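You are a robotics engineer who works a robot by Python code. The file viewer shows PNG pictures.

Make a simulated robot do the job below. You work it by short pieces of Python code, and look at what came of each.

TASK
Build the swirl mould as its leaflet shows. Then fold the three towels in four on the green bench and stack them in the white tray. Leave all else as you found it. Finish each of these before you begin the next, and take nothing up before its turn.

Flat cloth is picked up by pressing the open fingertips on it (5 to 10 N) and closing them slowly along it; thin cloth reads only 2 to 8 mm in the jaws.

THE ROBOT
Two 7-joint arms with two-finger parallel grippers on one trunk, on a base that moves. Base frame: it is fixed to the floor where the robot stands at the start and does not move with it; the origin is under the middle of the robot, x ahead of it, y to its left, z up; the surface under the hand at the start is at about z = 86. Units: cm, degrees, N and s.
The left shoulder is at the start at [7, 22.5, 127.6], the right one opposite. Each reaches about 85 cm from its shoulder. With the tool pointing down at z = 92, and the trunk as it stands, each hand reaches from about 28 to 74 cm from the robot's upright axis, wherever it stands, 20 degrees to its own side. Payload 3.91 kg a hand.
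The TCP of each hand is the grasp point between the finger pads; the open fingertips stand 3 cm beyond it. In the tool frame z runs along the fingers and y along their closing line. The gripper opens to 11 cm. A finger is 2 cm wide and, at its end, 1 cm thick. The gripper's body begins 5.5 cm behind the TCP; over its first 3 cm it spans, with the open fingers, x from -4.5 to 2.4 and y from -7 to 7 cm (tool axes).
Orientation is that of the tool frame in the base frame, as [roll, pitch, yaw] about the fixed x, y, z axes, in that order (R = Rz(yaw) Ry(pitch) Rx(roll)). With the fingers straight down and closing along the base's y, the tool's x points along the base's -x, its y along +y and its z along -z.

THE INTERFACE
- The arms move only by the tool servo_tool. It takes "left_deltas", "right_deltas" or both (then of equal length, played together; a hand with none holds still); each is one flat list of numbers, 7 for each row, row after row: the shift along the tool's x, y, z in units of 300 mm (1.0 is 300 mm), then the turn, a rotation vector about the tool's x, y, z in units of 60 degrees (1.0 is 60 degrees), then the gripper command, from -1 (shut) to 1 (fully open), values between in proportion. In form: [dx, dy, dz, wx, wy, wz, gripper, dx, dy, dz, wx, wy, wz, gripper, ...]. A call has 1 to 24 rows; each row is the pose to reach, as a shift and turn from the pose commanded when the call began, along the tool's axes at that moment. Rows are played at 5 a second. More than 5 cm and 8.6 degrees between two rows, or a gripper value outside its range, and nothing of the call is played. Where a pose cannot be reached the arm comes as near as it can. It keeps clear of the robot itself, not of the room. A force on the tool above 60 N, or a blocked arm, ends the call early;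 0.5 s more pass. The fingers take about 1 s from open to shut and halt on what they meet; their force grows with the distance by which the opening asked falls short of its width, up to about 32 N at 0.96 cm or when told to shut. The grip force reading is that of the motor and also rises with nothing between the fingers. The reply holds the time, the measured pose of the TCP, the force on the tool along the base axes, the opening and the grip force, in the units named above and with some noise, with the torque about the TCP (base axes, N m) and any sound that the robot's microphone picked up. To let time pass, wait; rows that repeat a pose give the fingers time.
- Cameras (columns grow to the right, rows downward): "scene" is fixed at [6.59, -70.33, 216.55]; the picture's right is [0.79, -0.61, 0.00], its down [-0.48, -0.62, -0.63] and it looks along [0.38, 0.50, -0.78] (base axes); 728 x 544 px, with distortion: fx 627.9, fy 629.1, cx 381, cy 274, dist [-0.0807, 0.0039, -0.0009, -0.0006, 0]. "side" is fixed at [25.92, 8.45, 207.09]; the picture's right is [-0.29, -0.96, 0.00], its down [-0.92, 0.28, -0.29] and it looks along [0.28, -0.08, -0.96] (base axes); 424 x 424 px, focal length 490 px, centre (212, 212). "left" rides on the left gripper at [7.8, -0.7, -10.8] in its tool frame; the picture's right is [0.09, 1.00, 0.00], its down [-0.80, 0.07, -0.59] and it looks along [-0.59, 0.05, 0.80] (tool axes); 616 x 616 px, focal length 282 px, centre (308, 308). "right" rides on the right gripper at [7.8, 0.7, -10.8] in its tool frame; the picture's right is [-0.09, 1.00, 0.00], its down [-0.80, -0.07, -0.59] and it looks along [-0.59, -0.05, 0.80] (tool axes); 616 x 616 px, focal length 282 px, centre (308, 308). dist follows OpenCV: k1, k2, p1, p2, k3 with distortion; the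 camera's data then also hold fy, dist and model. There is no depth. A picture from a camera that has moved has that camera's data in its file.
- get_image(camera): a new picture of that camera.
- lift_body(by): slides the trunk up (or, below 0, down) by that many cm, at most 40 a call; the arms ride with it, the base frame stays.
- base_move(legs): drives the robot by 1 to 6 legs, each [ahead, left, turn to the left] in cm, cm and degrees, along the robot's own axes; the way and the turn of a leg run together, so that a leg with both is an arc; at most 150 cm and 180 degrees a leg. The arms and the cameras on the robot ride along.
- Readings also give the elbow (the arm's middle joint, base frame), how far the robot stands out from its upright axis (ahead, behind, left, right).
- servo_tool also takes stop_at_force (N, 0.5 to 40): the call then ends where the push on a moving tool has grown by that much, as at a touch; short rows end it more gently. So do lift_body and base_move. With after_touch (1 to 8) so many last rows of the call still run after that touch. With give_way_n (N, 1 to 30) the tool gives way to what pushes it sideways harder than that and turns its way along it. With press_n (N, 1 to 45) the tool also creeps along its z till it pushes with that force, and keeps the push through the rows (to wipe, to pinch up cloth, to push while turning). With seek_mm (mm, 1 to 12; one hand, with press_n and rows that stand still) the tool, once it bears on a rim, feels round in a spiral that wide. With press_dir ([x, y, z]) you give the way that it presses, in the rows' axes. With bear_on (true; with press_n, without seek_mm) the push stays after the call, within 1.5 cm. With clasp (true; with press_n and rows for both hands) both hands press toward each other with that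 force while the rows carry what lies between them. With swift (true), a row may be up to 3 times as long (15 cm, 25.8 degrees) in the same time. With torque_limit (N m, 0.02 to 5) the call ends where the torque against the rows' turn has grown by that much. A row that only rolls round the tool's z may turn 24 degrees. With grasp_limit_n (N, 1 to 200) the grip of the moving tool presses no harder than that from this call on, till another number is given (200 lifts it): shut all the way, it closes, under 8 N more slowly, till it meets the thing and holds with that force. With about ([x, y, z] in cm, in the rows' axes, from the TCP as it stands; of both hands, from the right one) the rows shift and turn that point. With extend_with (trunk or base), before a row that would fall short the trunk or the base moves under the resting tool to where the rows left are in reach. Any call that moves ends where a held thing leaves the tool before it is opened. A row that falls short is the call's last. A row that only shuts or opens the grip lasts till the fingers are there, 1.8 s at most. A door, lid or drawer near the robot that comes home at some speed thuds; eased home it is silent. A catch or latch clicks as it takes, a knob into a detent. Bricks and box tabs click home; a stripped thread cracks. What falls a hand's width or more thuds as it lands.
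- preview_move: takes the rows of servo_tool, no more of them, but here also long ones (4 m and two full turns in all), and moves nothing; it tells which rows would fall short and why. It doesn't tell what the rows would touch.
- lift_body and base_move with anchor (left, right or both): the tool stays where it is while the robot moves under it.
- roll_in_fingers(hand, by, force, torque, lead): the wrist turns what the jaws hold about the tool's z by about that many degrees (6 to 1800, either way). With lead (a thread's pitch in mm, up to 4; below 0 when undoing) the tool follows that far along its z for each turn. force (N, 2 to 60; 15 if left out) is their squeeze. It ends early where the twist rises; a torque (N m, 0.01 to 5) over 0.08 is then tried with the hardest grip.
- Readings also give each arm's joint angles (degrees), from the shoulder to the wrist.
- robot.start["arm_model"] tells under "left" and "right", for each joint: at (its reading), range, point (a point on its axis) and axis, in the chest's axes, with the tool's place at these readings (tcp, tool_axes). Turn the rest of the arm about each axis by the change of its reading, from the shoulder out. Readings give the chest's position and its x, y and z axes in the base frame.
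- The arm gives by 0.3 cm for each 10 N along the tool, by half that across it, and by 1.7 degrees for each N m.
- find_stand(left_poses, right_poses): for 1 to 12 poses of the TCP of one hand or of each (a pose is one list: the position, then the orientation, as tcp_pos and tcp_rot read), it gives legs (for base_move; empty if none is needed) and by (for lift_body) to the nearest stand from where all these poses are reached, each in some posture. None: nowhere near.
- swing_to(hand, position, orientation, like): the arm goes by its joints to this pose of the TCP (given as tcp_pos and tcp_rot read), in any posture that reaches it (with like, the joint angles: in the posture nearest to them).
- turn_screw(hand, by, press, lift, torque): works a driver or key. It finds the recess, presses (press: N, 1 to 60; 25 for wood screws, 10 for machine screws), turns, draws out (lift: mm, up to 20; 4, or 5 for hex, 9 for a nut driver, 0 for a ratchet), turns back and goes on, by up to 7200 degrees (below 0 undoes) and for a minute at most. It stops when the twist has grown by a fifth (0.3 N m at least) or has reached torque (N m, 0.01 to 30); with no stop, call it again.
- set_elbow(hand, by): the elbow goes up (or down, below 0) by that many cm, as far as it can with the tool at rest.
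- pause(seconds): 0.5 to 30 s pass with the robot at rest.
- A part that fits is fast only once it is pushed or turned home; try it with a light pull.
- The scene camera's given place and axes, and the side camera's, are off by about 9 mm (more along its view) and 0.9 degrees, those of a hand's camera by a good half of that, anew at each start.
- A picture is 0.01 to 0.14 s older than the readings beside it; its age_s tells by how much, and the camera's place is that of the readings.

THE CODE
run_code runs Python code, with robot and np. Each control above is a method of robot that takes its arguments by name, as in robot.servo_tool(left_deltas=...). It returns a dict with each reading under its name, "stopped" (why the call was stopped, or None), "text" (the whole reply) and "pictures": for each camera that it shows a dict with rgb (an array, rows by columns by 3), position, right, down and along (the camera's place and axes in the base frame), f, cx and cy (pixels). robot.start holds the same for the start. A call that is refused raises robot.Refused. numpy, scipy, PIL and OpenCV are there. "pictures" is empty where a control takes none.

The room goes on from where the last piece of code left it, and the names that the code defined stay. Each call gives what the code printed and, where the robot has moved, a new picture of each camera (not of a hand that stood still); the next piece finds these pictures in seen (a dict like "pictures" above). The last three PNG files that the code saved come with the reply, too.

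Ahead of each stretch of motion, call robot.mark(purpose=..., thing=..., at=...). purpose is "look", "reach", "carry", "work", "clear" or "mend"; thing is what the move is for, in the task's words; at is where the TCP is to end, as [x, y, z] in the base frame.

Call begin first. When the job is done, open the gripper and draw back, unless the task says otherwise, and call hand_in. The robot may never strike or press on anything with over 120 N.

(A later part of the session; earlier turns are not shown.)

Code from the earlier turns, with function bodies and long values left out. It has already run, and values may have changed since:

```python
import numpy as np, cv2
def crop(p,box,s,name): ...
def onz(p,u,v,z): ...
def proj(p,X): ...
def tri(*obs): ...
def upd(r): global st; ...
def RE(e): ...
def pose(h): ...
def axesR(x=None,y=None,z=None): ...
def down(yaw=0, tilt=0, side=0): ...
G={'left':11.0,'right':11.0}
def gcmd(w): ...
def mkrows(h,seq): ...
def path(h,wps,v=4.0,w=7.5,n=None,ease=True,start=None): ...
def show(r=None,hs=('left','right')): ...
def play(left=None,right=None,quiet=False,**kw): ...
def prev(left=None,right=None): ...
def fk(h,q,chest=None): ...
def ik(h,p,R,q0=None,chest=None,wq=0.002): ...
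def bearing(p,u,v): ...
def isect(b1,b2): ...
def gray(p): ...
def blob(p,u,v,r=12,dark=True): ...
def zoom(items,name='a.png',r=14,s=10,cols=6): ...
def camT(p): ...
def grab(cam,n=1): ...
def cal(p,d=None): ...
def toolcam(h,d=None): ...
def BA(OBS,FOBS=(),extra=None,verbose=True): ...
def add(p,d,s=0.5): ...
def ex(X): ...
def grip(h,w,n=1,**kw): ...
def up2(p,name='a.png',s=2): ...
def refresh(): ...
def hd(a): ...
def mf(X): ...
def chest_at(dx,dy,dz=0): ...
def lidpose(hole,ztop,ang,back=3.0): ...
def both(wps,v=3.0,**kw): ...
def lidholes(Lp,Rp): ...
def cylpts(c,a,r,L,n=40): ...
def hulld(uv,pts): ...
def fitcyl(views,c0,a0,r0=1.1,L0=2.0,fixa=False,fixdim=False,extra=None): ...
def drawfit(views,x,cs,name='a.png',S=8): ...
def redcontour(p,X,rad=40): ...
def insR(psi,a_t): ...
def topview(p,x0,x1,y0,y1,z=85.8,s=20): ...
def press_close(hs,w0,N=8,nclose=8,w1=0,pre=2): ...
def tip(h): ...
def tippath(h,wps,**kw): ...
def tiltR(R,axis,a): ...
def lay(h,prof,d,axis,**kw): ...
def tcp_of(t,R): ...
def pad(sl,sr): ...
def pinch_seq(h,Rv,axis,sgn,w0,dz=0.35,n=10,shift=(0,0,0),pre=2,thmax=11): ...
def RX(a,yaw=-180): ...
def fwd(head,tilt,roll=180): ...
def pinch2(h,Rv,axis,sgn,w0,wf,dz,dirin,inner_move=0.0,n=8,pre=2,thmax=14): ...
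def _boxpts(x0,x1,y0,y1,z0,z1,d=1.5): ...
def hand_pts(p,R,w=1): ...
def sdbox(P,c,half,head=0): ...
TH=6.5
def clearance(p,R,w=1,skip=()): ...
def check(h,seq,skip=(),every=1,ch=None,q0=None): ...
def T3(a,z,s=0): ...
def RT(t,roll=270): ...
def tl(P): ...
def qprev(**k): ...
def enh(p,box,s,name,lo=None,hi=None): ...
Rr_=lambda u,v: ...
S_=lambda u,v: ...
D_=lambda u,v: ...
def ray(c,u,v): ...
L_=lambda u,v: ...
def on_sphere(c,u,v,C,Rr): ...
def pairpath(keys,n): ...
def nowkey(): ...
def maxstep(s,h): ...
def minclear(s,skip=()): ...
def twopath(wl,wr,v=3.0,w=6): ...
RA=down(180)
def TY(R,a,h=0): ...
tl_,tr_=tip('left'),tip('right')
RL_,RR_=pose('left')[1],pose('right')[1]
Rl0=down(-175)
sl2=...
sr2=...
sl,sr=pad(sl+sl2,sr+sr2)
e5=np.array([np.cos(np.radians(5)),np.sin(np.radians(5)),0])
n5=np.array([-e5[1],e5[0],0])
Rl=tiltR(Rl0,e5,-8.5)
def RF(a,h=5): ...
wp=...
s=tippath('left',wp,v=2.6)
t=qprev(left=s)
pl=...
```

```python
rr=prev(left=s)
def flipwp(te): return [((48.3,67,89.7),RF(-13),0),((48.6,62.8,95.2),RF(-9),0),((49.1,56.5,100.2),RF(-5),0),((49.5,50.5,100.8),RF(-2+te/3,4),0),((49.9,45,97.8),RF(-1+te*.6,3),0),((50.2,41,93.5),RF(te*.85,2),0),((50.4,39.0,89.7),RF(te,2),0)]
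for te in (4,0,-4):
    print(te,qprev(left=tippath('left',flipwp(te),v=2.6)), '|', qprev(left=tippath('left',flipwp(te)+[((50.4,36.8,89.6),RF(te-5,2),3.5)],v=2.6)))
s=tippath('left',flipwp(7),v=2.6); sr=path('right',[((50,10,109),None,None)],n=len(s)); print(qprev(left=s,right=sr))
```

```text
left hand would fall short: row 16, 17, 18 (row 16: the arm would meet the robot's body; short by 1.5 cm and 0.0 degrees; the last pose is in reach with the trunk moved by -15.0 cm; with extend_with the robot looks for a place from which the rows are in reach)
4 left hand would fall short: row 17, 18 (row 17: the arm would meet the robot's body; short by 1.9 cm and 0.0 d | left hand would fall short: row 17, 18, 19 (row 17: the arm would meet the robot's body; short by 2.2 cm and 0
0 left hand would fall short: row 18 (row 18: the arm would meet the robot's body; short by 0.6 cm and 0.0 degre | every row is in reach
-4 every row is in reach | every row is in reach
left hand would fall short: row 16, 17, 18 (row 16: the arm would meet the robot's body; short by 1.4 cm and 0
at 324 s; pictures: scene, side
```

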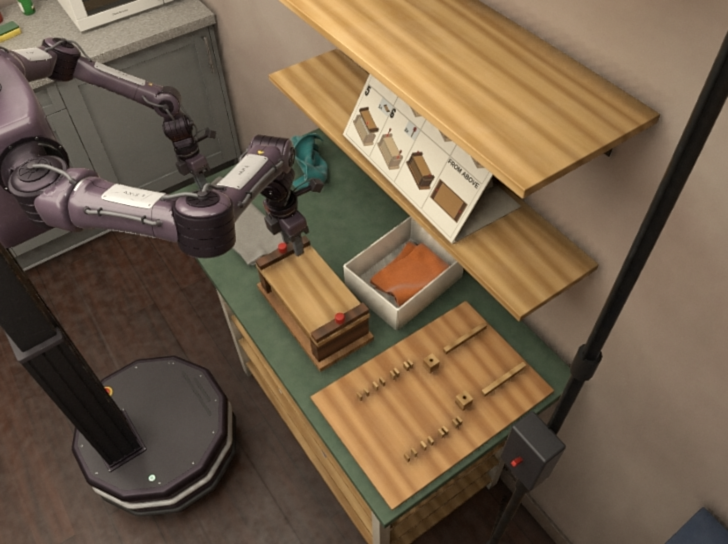

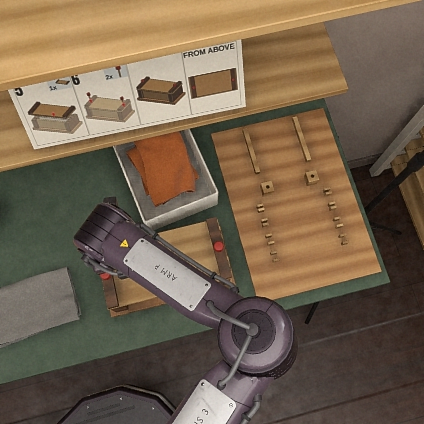

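```python
s=tippath('left',flipwp(-2),v=2.6); t=qprev(left=s); print(t,minclear(s),len(s))
if 'every' in t:
    robot.mark(purpose="work",thing="grey towel, second fold",at=list(s[-1][0].round(1)))
    r=play(left=s); print(tip('left'))
    pl=grab('left',3); pr=grab('right',3); pd=grab('side',3)
    up2(pl,'l.png'); crop(pr,(0,90,260,330),4,'r.png'); topview(pd,38,62,28,54,z=87.5,s=30).save('c.png')
```

```text
every row is in reach {'bench': 1.3} 18
left p [50.27, 38.94, 92.45] rot [178.2, -0.1, 2.0] F [1.1, 0.9, 0.0] T [-0.17, 0.05, 0.11] w 0.86 gf 28.8 J [66.2, -15.2, -107.3, 35.9, -63.6, -4.4, -34.2] el [34.1, 60.7, 131.2]
  | left joints allow a turn about the tool's z of: [120.0, -260.0]
[50.28 38.85 89.45]
at 329 s; pictures: scene, left, side, l.png, r.png, c.png
```

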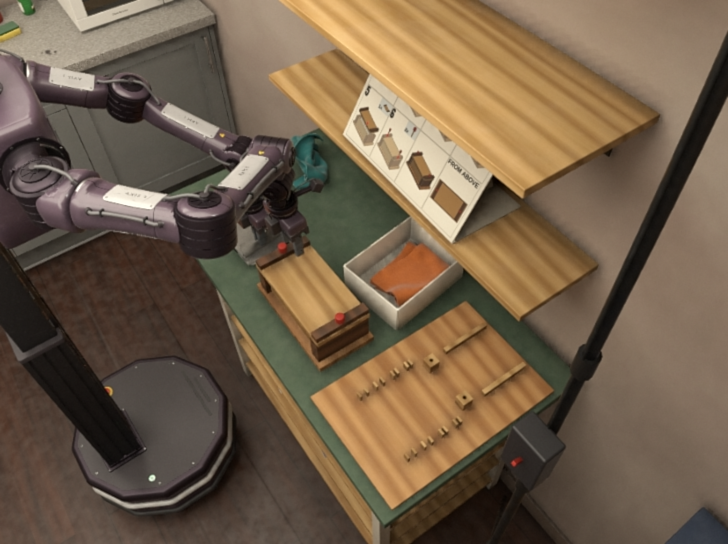

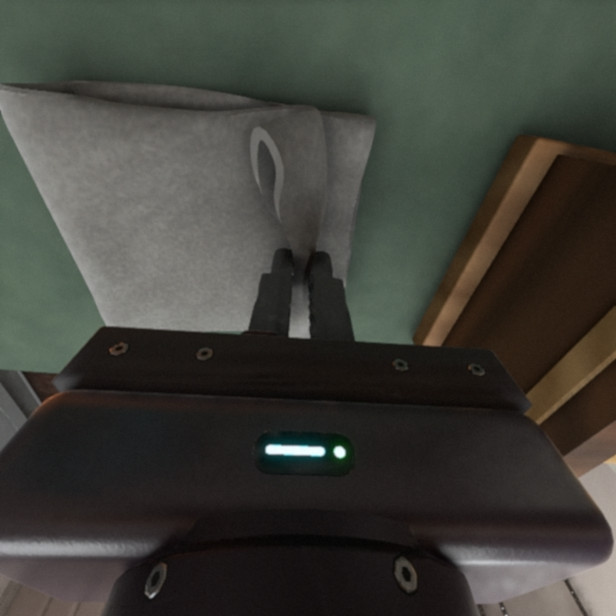

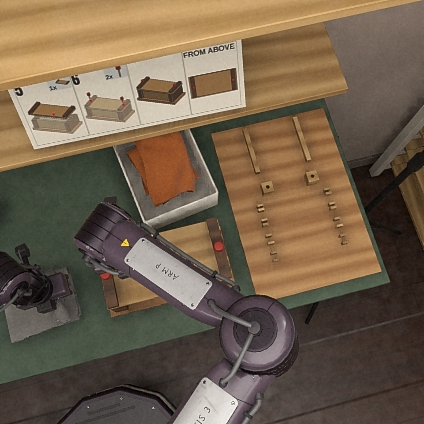

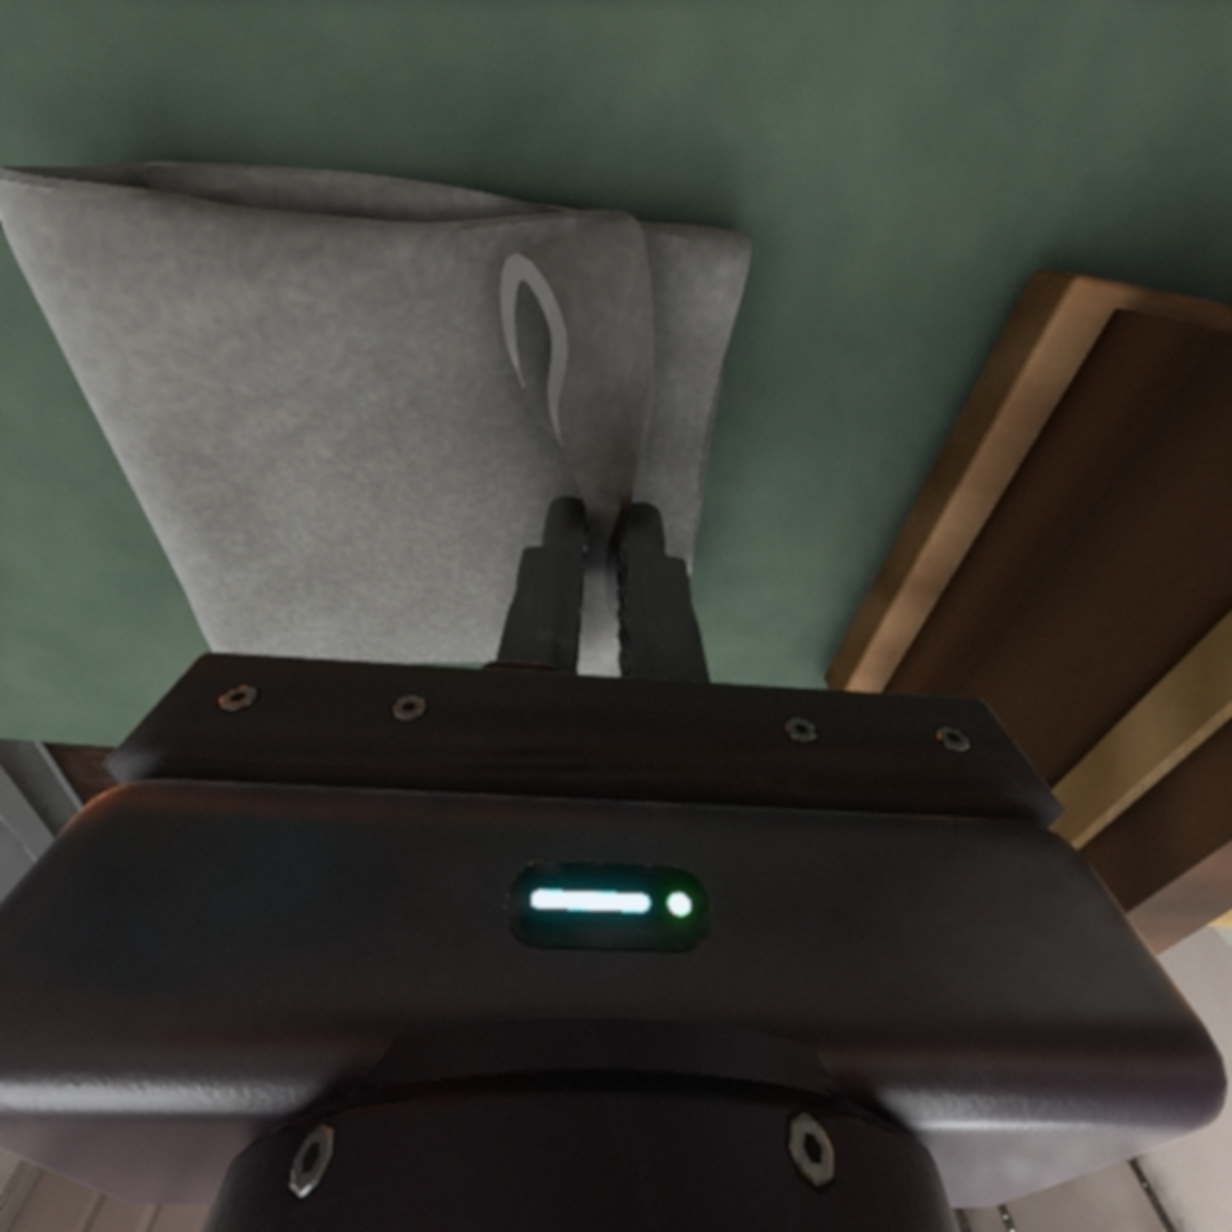

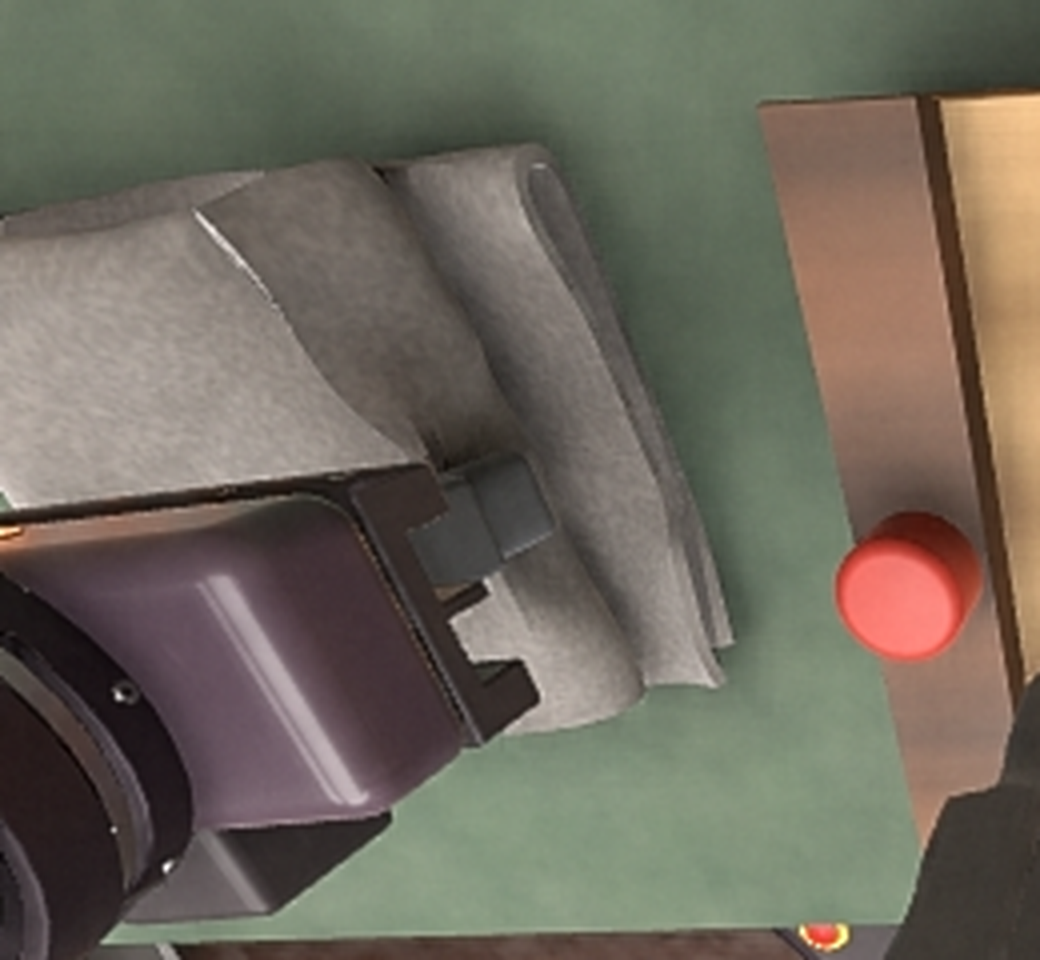

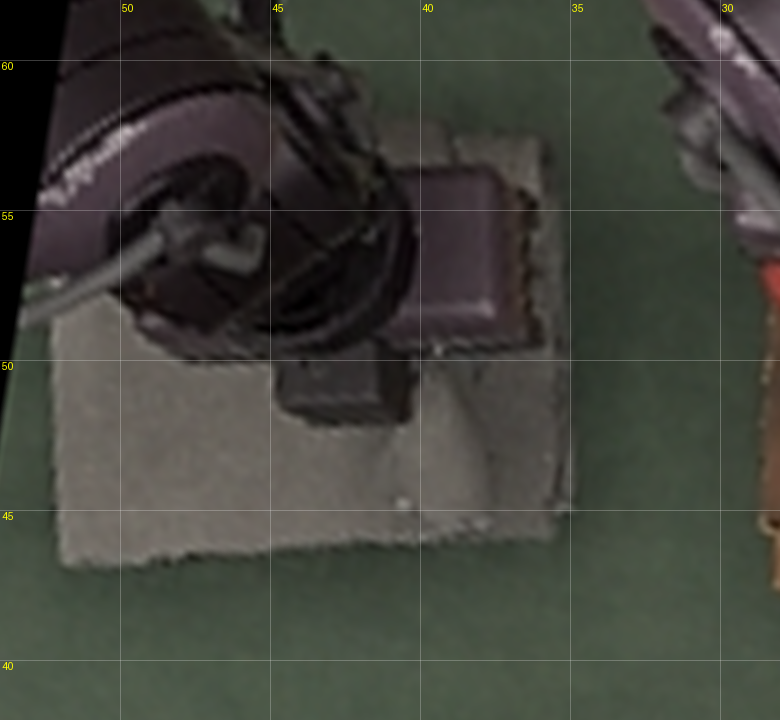

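```python
robot.mark(purpose="clear",thing="grey towel, second fold",at=[50.3,38.5,99])
s=tippath('left',[((50.3,38.5,89.4),RF(-3,2),2.0),((50.4,37.2,89.5),RF(-6,2),3.6)],n=4,ease=False)
s+=path('left',[(tcp_of((50.4,36.2,91),RF(-8,2)),RF(-8,2),3.6),(tcp_of((50.2,38.5,97),RF(-7,2)),RF(-7,2),3.6)],v=2.2,start=s[-1])
t=qprev(left=s); print(t,minclear(s))
if 'every' in t:
    r=play(left=s)
    pl=grab('left',3); pr=grab('right',3); pd=grab('side',3)
    crop(pl,(40,40,460,360),3,'l.png'); crop(pr,(0,90,260,330),4,'r.png'); topview(pl,38,62,28,58,z=87.3,s=30).save('a.png')
```

```text
every row is in reach {'mould': 3.6, 'bench': 3.2, 'peg1': 3.6}
left p [50.23, 38.87, 99.93] rot [173.1, 0.1, 2.0] F [0.3, 0.8, 0.7] T [-0.08, -0.01, -0.07] w 3.62 gf 0.1 J [73.2, -3.5, -98.9, 57.8, -68.0, -7.1, -27.3] el [36.8, 66.6, 134.29]
  | left joints allow a turn about the tool's z of: [180.0, -240.0]
at 332 s; pictures: scene, left, side, l.png, r.png, a.png
```

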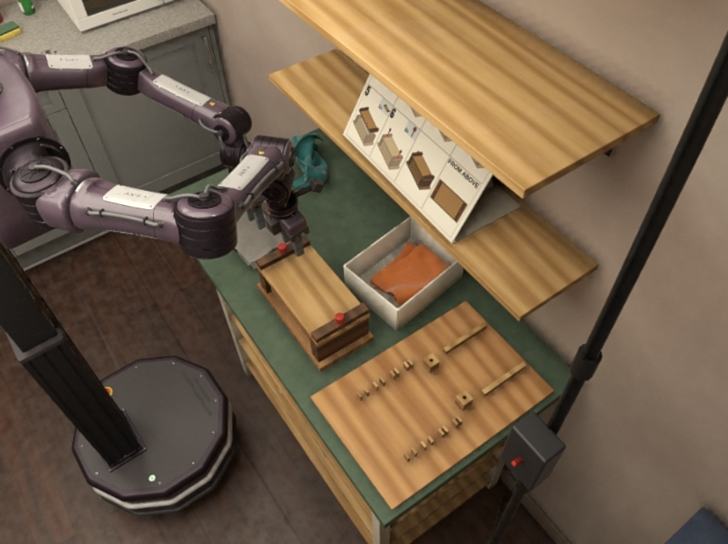

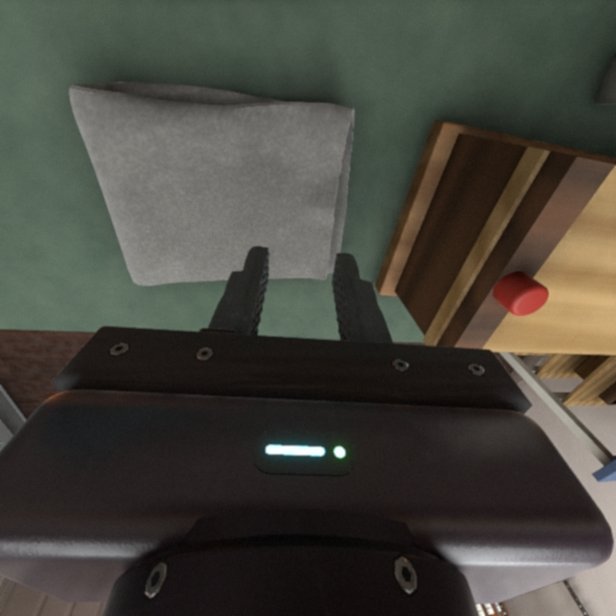

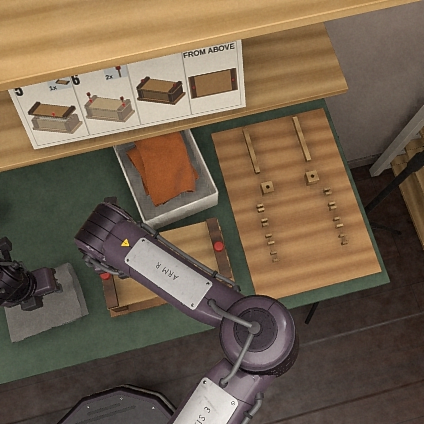

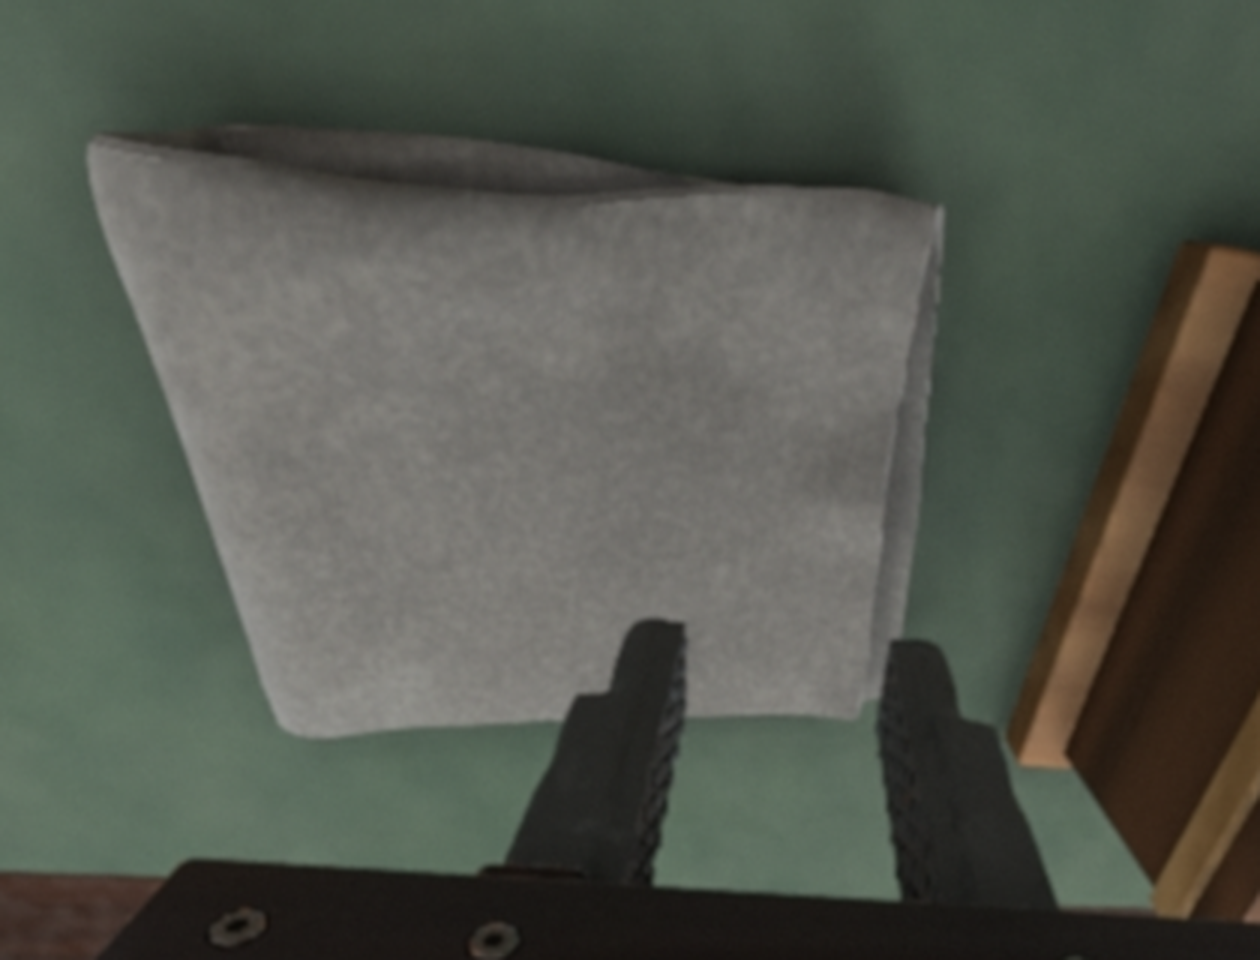

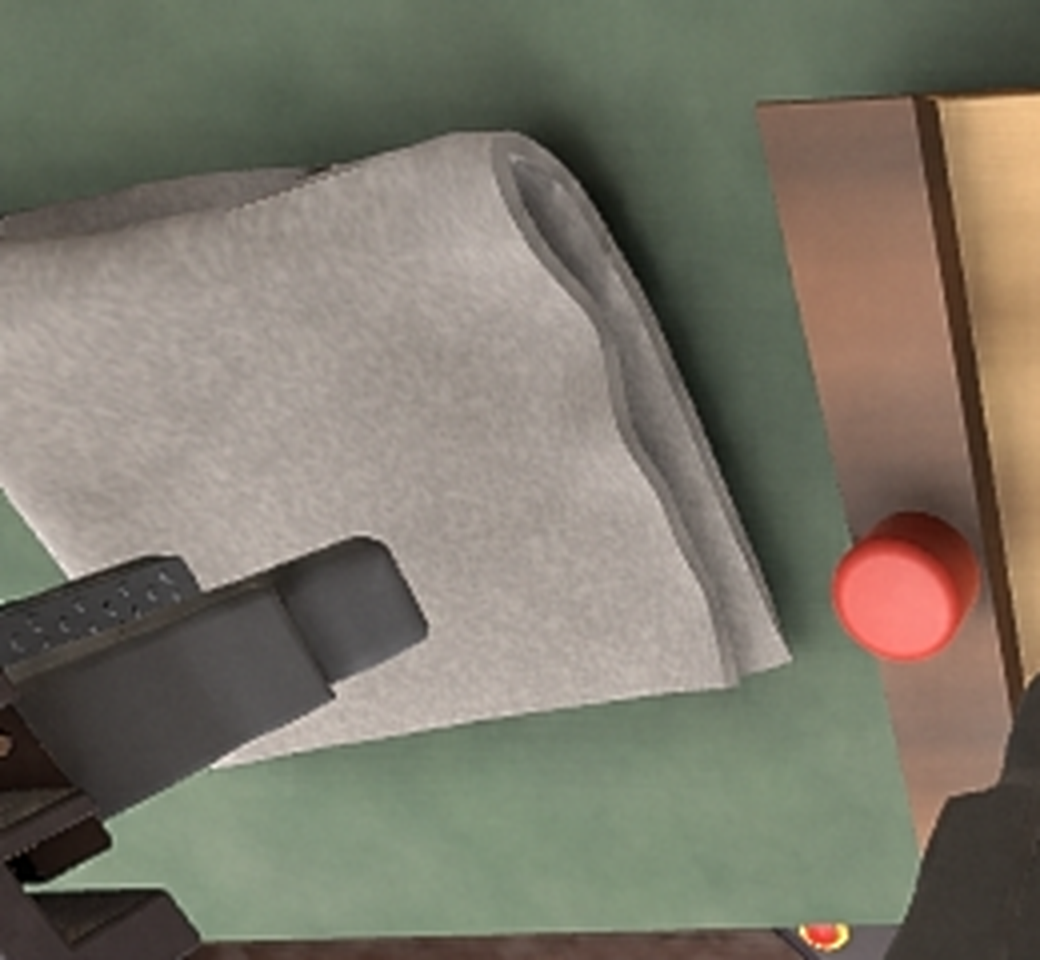

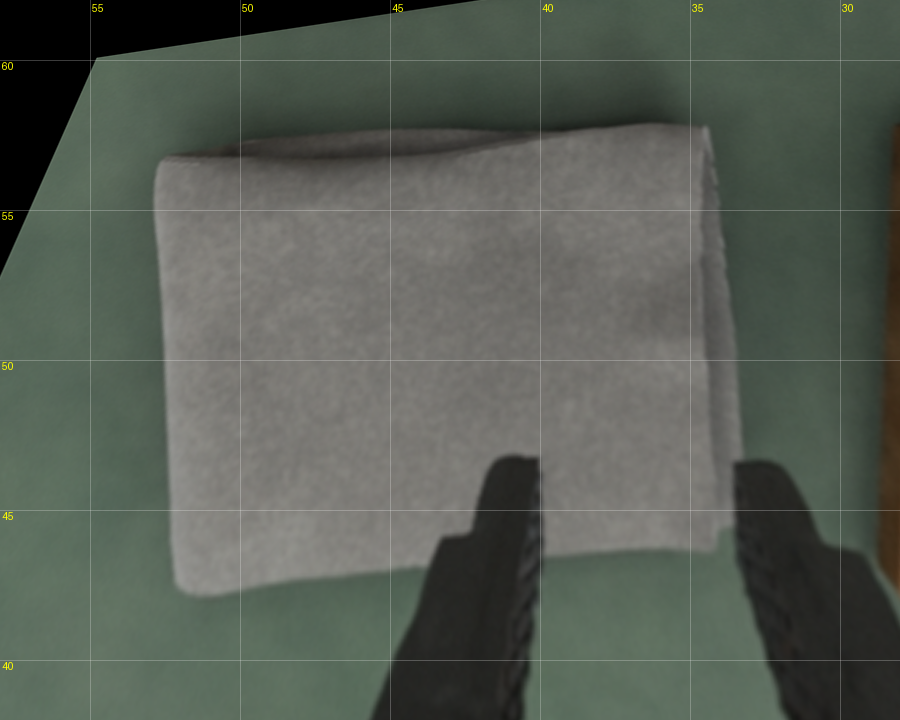

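```python
robot.mark(purpose="reach",thing="folded grey towel",at=[49.8,51.8,89.8])
r=upd(robot.lift_body(by=-12.5,anchor='both')); print(r['chest position'], r['stopped'])
e3=np.array([np.cos(np.radians(2.5)),np.sin(np.radians(2.5)),0]); n3=np.array([-e3[1],e3[0],0])
Rv=down(182.5); Rp=tiltR(Rv,e3,-9)
sl=path('left',[((50.5,52,105),fwd(-8,12),4),((52,78,106),fwd(-28,45),4)],v=4.2)
sr=tippath('right',[((50.3,28,104.5),down(181),4.6),((49.9,44,97.5),tiltR(Rv,e3,-6),4.6),((49.8,51.3,91),Rp,4.6)],n=len(sl)+1)
p0,R0=pose('right'); sl,sr=pad(sl,[(p0,R0,G['right'])]*2+sr)
t=qprev(left=sl,right=sr); print(t,minclear(sl),minclear(sr),[round(a[0][1]-b[0][1]) for a,b in zip(sl,sr)])
if 'every' in t:
    r=play(left=sl,right=sr)
    pl=grab('left',3); pr=grab('right',3)
    up2(pl,'l.png'); topview(pr,38,62,32,60,z=87.6,s=35).save('a.png')
```

```text
[1.81, 47.92, 130.63] None
every row is in reach {} {'bench': 4.5, 'peg1': 4.1} [22, 25, 27, 28, 28, 29, 30, 30, 31, 32, 32, 31, 29, 27, 26]
left p [52.15, 78.07, 105.92] rot [179.7, -44.9, -27.9] F [2.1, -0.4, 2.3] T [0.24, 0.47, 0.12] w 3.92 gf 0.1 J [109.3, 89.3, -121.5, 120.6, -34.0, -6.3, -92.2] el [10.8, 100.6, 130.3]
right p [49.94, 51.91, 93.91] rot [171.1, 0.0, 2.2] F [-0.1, -0.5, 0.1] T [0.02, 0.08, -0.05] w 4.58 gf 0.0 J [95.1, -10.1, -120.7, 67.1, -71.0, 14.1, -15.0] el [37.3, 32.4, 132.2]
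  | left joints allow a turn about the tool's z of: [80.0, -260.0]
  | right joints allow a turn about the tool's z of: [190.0, -120.0]
at 338 s; pictures: scene, right, left, side, l.png, a.png
```

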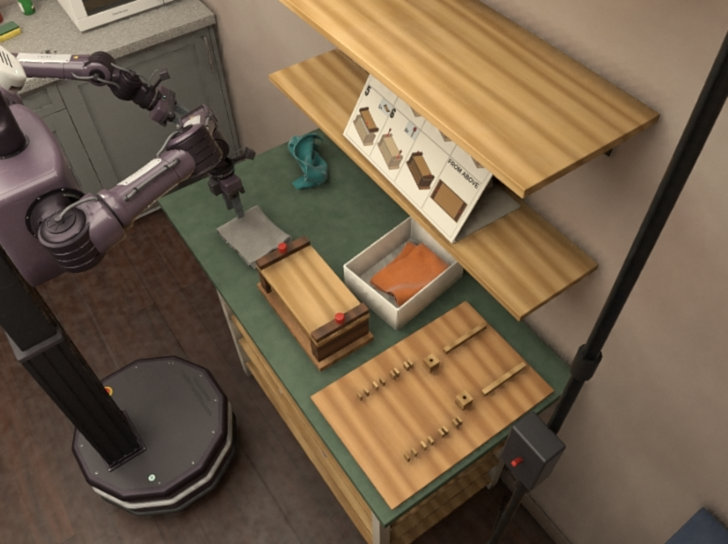

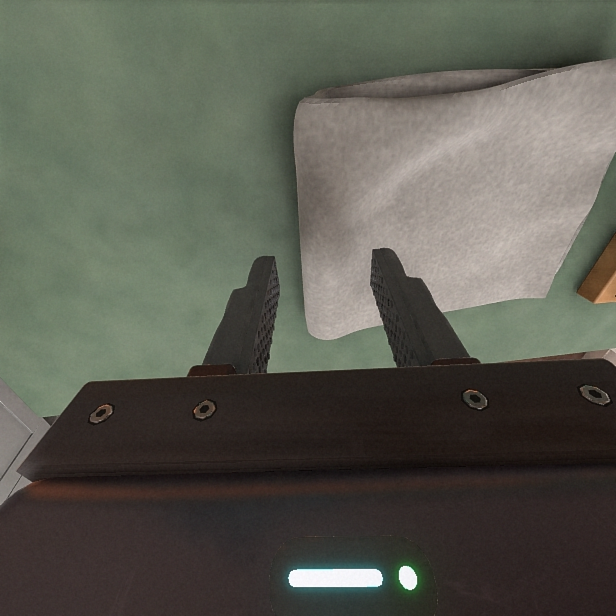

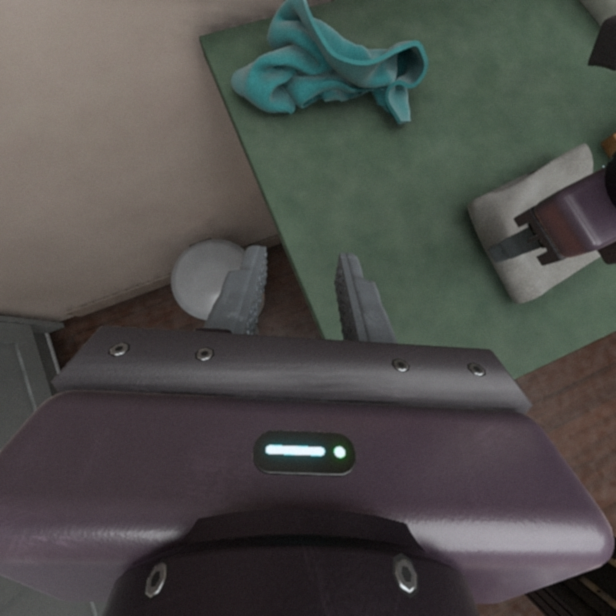

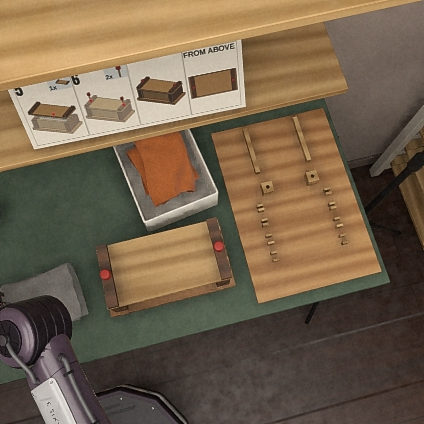

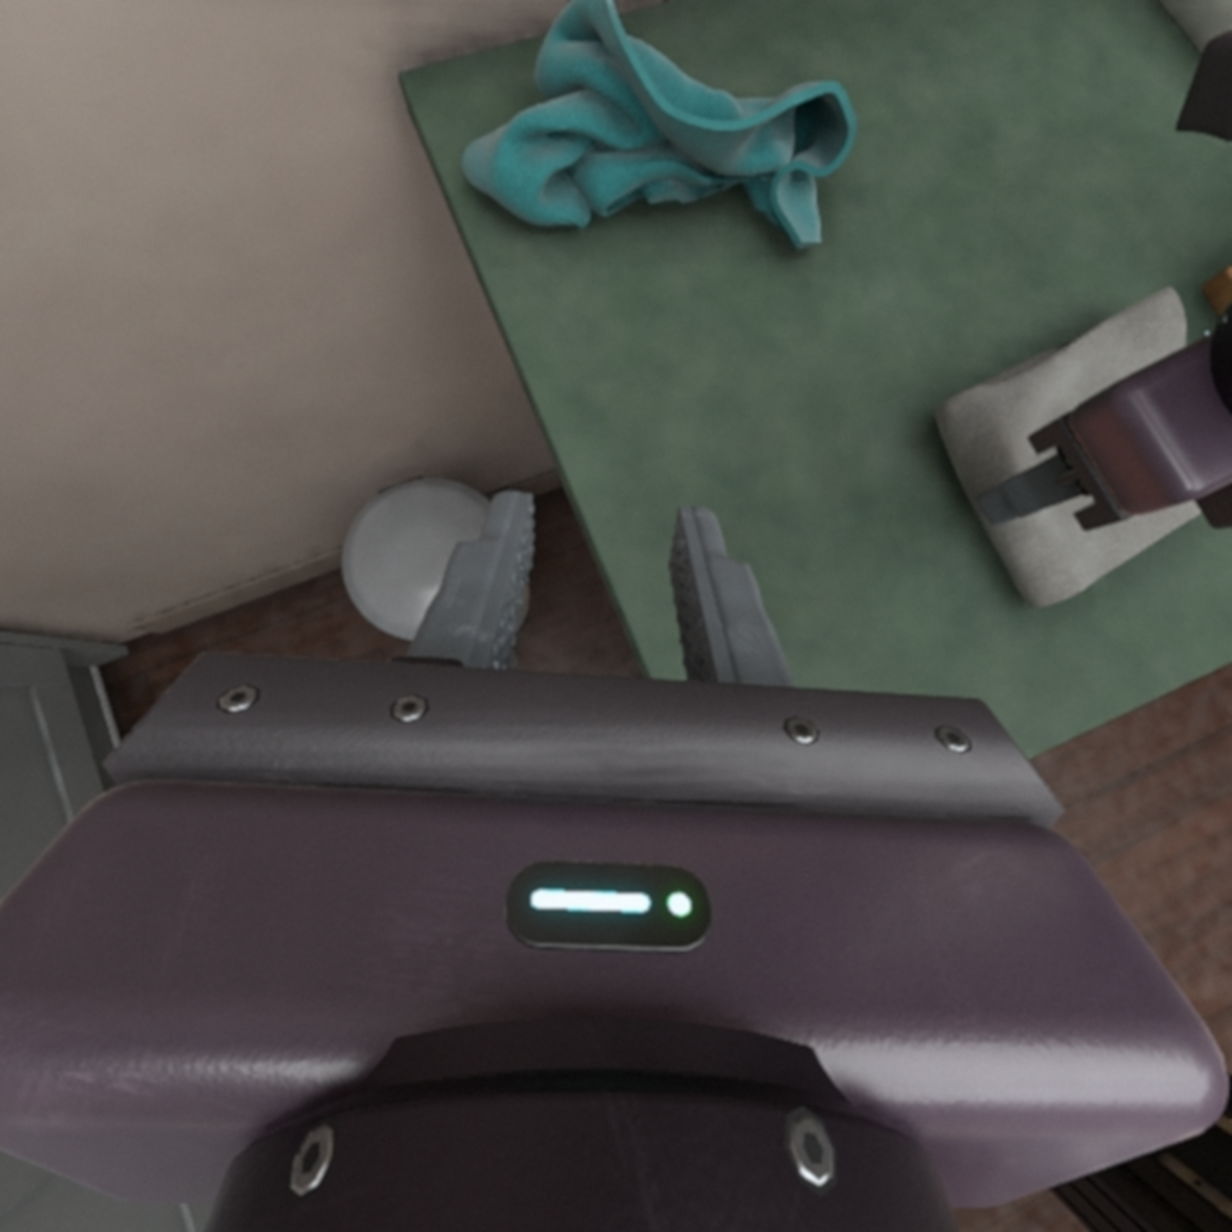

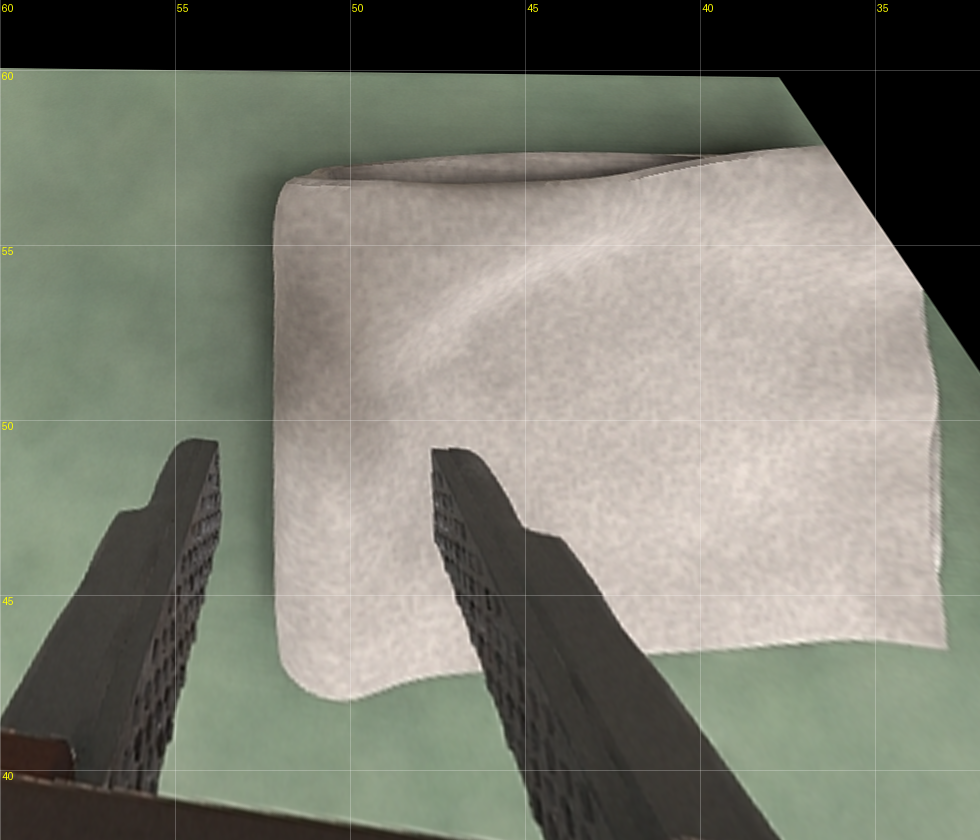

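```python
ps=grab('scene',3); pd=grab('side',3); pr=grab('right',2); pl=grab('left',2)
up2(ps,'a.png',2); up2(pd,'b.png',2); up2(pr,'c.png',1)
print(tip('right'),pose('right')[1].as_euler('xyz',degrees=True), tip('left'))
```

```text
[49.96 51.45 90.95] [171.1   0.    2.2] [ 54.01  77.07 103.8 ]
at 338 s; pictures: a.png, b.png, c.png
```

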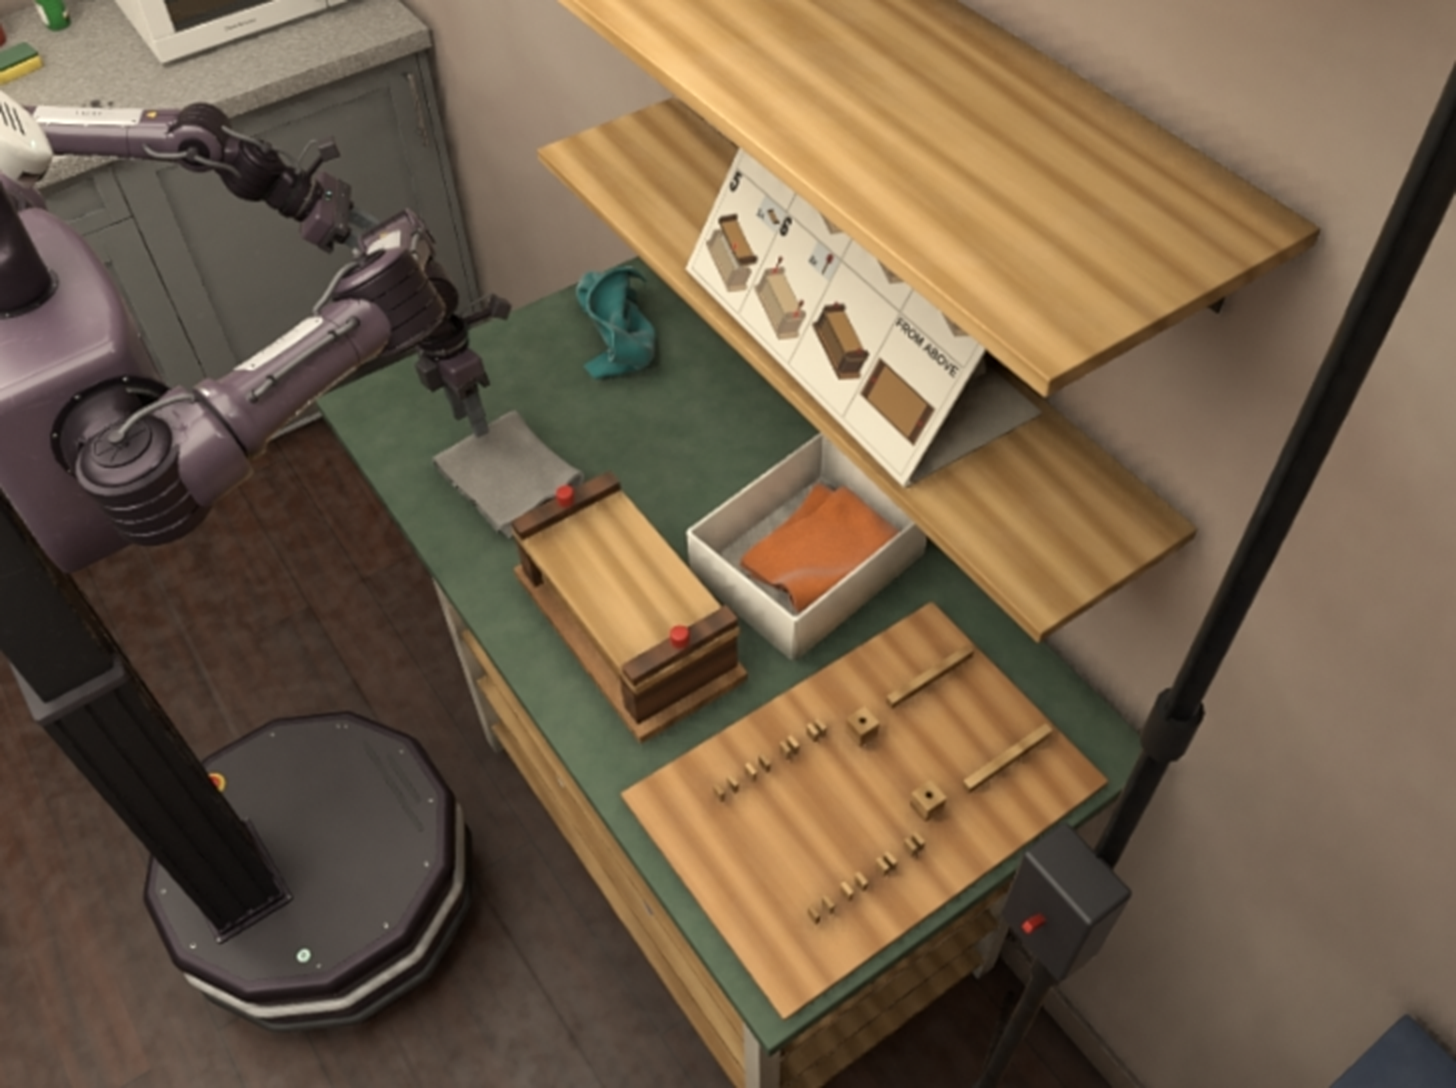

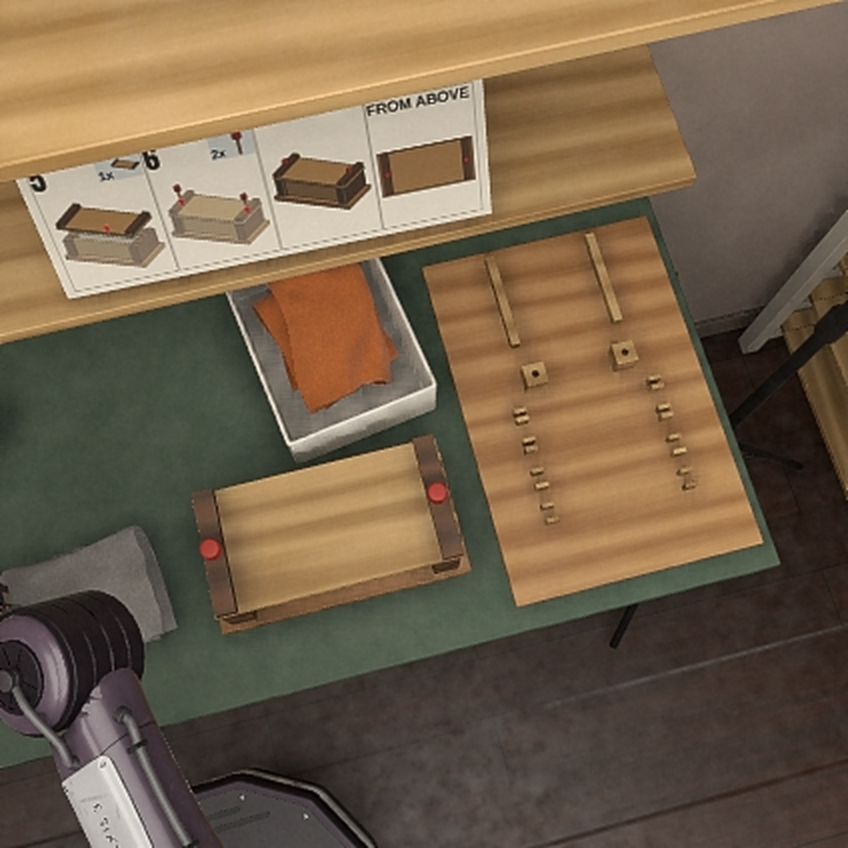

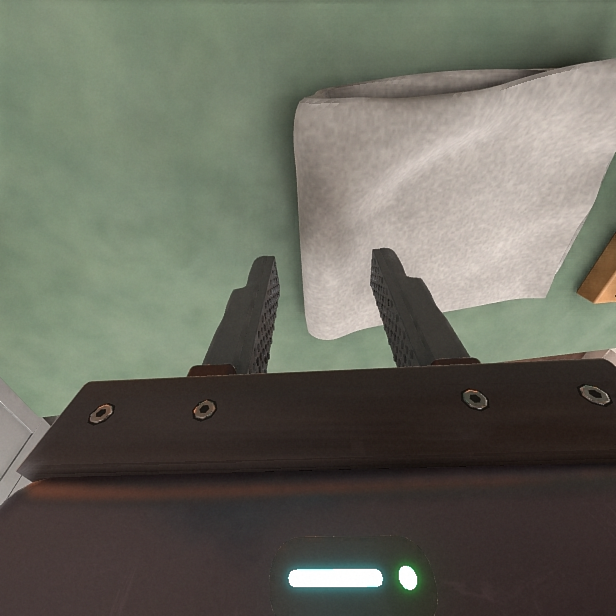

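```python
robot.mark(purpose='reach',thing='grey towel',at=[49.7,51.0,90.2])
s=tippath('right',[((49.7,51.05,87.25),Rp,4.6)],v=1.5)
print(qprev(right=s))
r=play(right=s)
r=play(right=pinch2('right',Rv,e3,-1,4.6,1.6,0.87,-n3),press_n=7)
print(tip('right'))
```

```text
every row is in reach
right p [49.67, 51.47, 90.28] rot [171.0, 0.1, 2.7] F [-0.6, 0.2, 1.1] T [-0.03, -0.04, 0.08] w 4.58 gf 0.1 J [90.8, -10.8, -123.3, 64.5, -68.3, 12.0, -16.0] el [37.3, 32.7, 129.9]
  | right joints allow a turn about the tool's z of: [200.0, -100.0]
right p [49.55, 50.4, 90.4] rot [165.8, 0.0, 2.3] F [-3.4, 0.8, 9.1] T [0.16, 0.12, -0.16] w 0.91 gf 32.1 J [90.6, -14.0, -125.4, 61.4, -72.1, 13.0, -16.3] el [36.8, 34.2, 129.8]
  | left_mean force: [2.21, -0.45, 2.01]
  | right_mean force: [-4.15, 1.68, 10.22]
  | right joints allow a turn about the tool's z of: [190.0, -80.0]
[49.58 49.66 87.49]
at 343 s; pictures: scene, right, side
```

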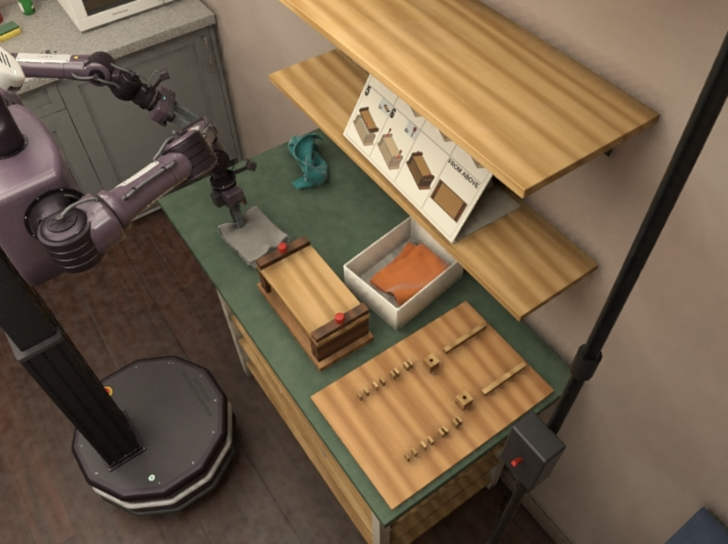

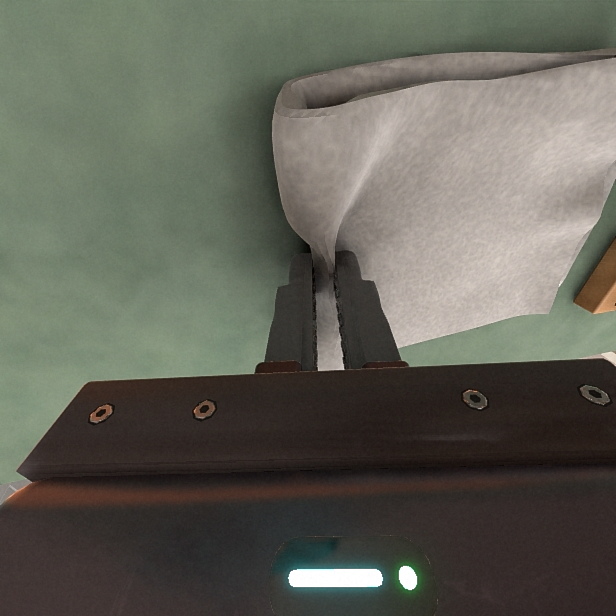

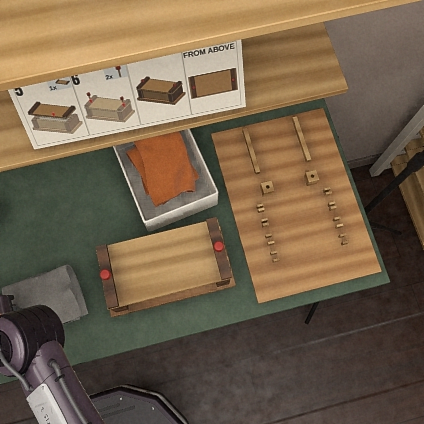

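```python
R_now=pose('right')[1]
wp=[((49.5,48,91),tiltR(Rv,e3,-11),0),((49.8,42.5,99),tiltR(down(185),e3,-5),0),((50.5,38.5,107),down(197),0),((51,33,116),fwd(TH,3,215),0),((50,23,119.5),fwd(TH,8,240),0),(T3(-26,117,8.5),RT(12,255),0),(T3(-25.5,114.3,6),RT(12,258),0)]
s1=tippath('right',wp,v=3.5,w=7)
print(len(s1),maxstep(s1,'right'),qprev(right=s1),minclear(s1))
q=check('right',s1,every=2)
```

```text
20 [3.5 6.8] every row is in reach {'bench': 2.9}
0 [49.5 48.9 89.2] [('bench', np.float64(2.9)), ('shelf', np.float64(16.3))] q [  93.  -10. -124.   66.  -72.   13.  -16.] err 0.0 el [ 37.  33. 131.]
2 [49.6 45.3 94.9] [('bench', np.float64(8.7)), ('shelf', np.float64(12.8))] q [ 101.    4. -119.   82.  -72.   13.  -17.] err 0.0 el [ 38.  26. 136.]
4 [ 49.9  41.6 100.6] [('shelf', np.float64(10.4)), ('peg1', np.float64(12.5))] q [ 108.   15. -116.   91.  -72.   16.  -24.] err 0.0 el [ 36.  20. 139.]
6 [ 50.5  38.7 106.7] [('shelf', np.float64(9.6)), ('peg1', np.float64(12.1))] q [ 116.   23. -115.   95.  -74.   22.  -37.] err 0.0 el [ 34.  16. 142.]
8 [ 50.8  35.8 112.4] [('shelf', np.float64(11.1)), ('upshelf', np.float64(11.1))] q [ 124.   27. -115.   96.  -77.   27.  -54.] err 0.0 el [ 31.  14. 145.]
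10 [ 51.   32.5 116.4] [('upshelf', np.float64(8.6)), ('leaflet', np.float64(14.1))] q [ 130.   32. -117.   98.  -79.   30.  -72.] err 0.0 el [ 28.  12. 147.]
12 [ 50.6  27.3 118.8] [('upshelf', np.float64(9.2)), ('leaflet', np.float64(14.6))] q [ 136.   40. -120.  101.  -81.   29.  -91.] err 0.0 el [ 25.   8. 148.]
14 [ 49.6  21.3 119.4] [('upshelf', np.float64(11.2)), ('leaflet', np.float64(15.6))] q [ 142.   50. -125.  105.  -83.   26. -111.] err 0.0 el [ 21.   4. 146.]
16 [ 47.6  14.9 118.2] [('upshelf', np.float64(14.6)), ('leaflet', np.float64(17.8))] q [ 150.   61. -134.  109.  -83.   22. -127.] err 0.0 el [ 17.   1. 144.]
18 [ 47.6  10.  115.2] [('upshelf', np.float64(16.0)), ('mould', np.float64(16.7))] q [ 153.   68. -142.  107.  -82.   17. -141.] err 0.0 el [ 15.  -1. 141.]
19 [ 47.9   9.4 114.3] [('mould', np.float64(15.8)), ('peg2', np.float64(15.9))] q [ 152.   68. -142.  106.  -80.   16. -143.] err 0.0 el [ 15.  -1. 141.]
at 343 s; pictures: scene, side
```

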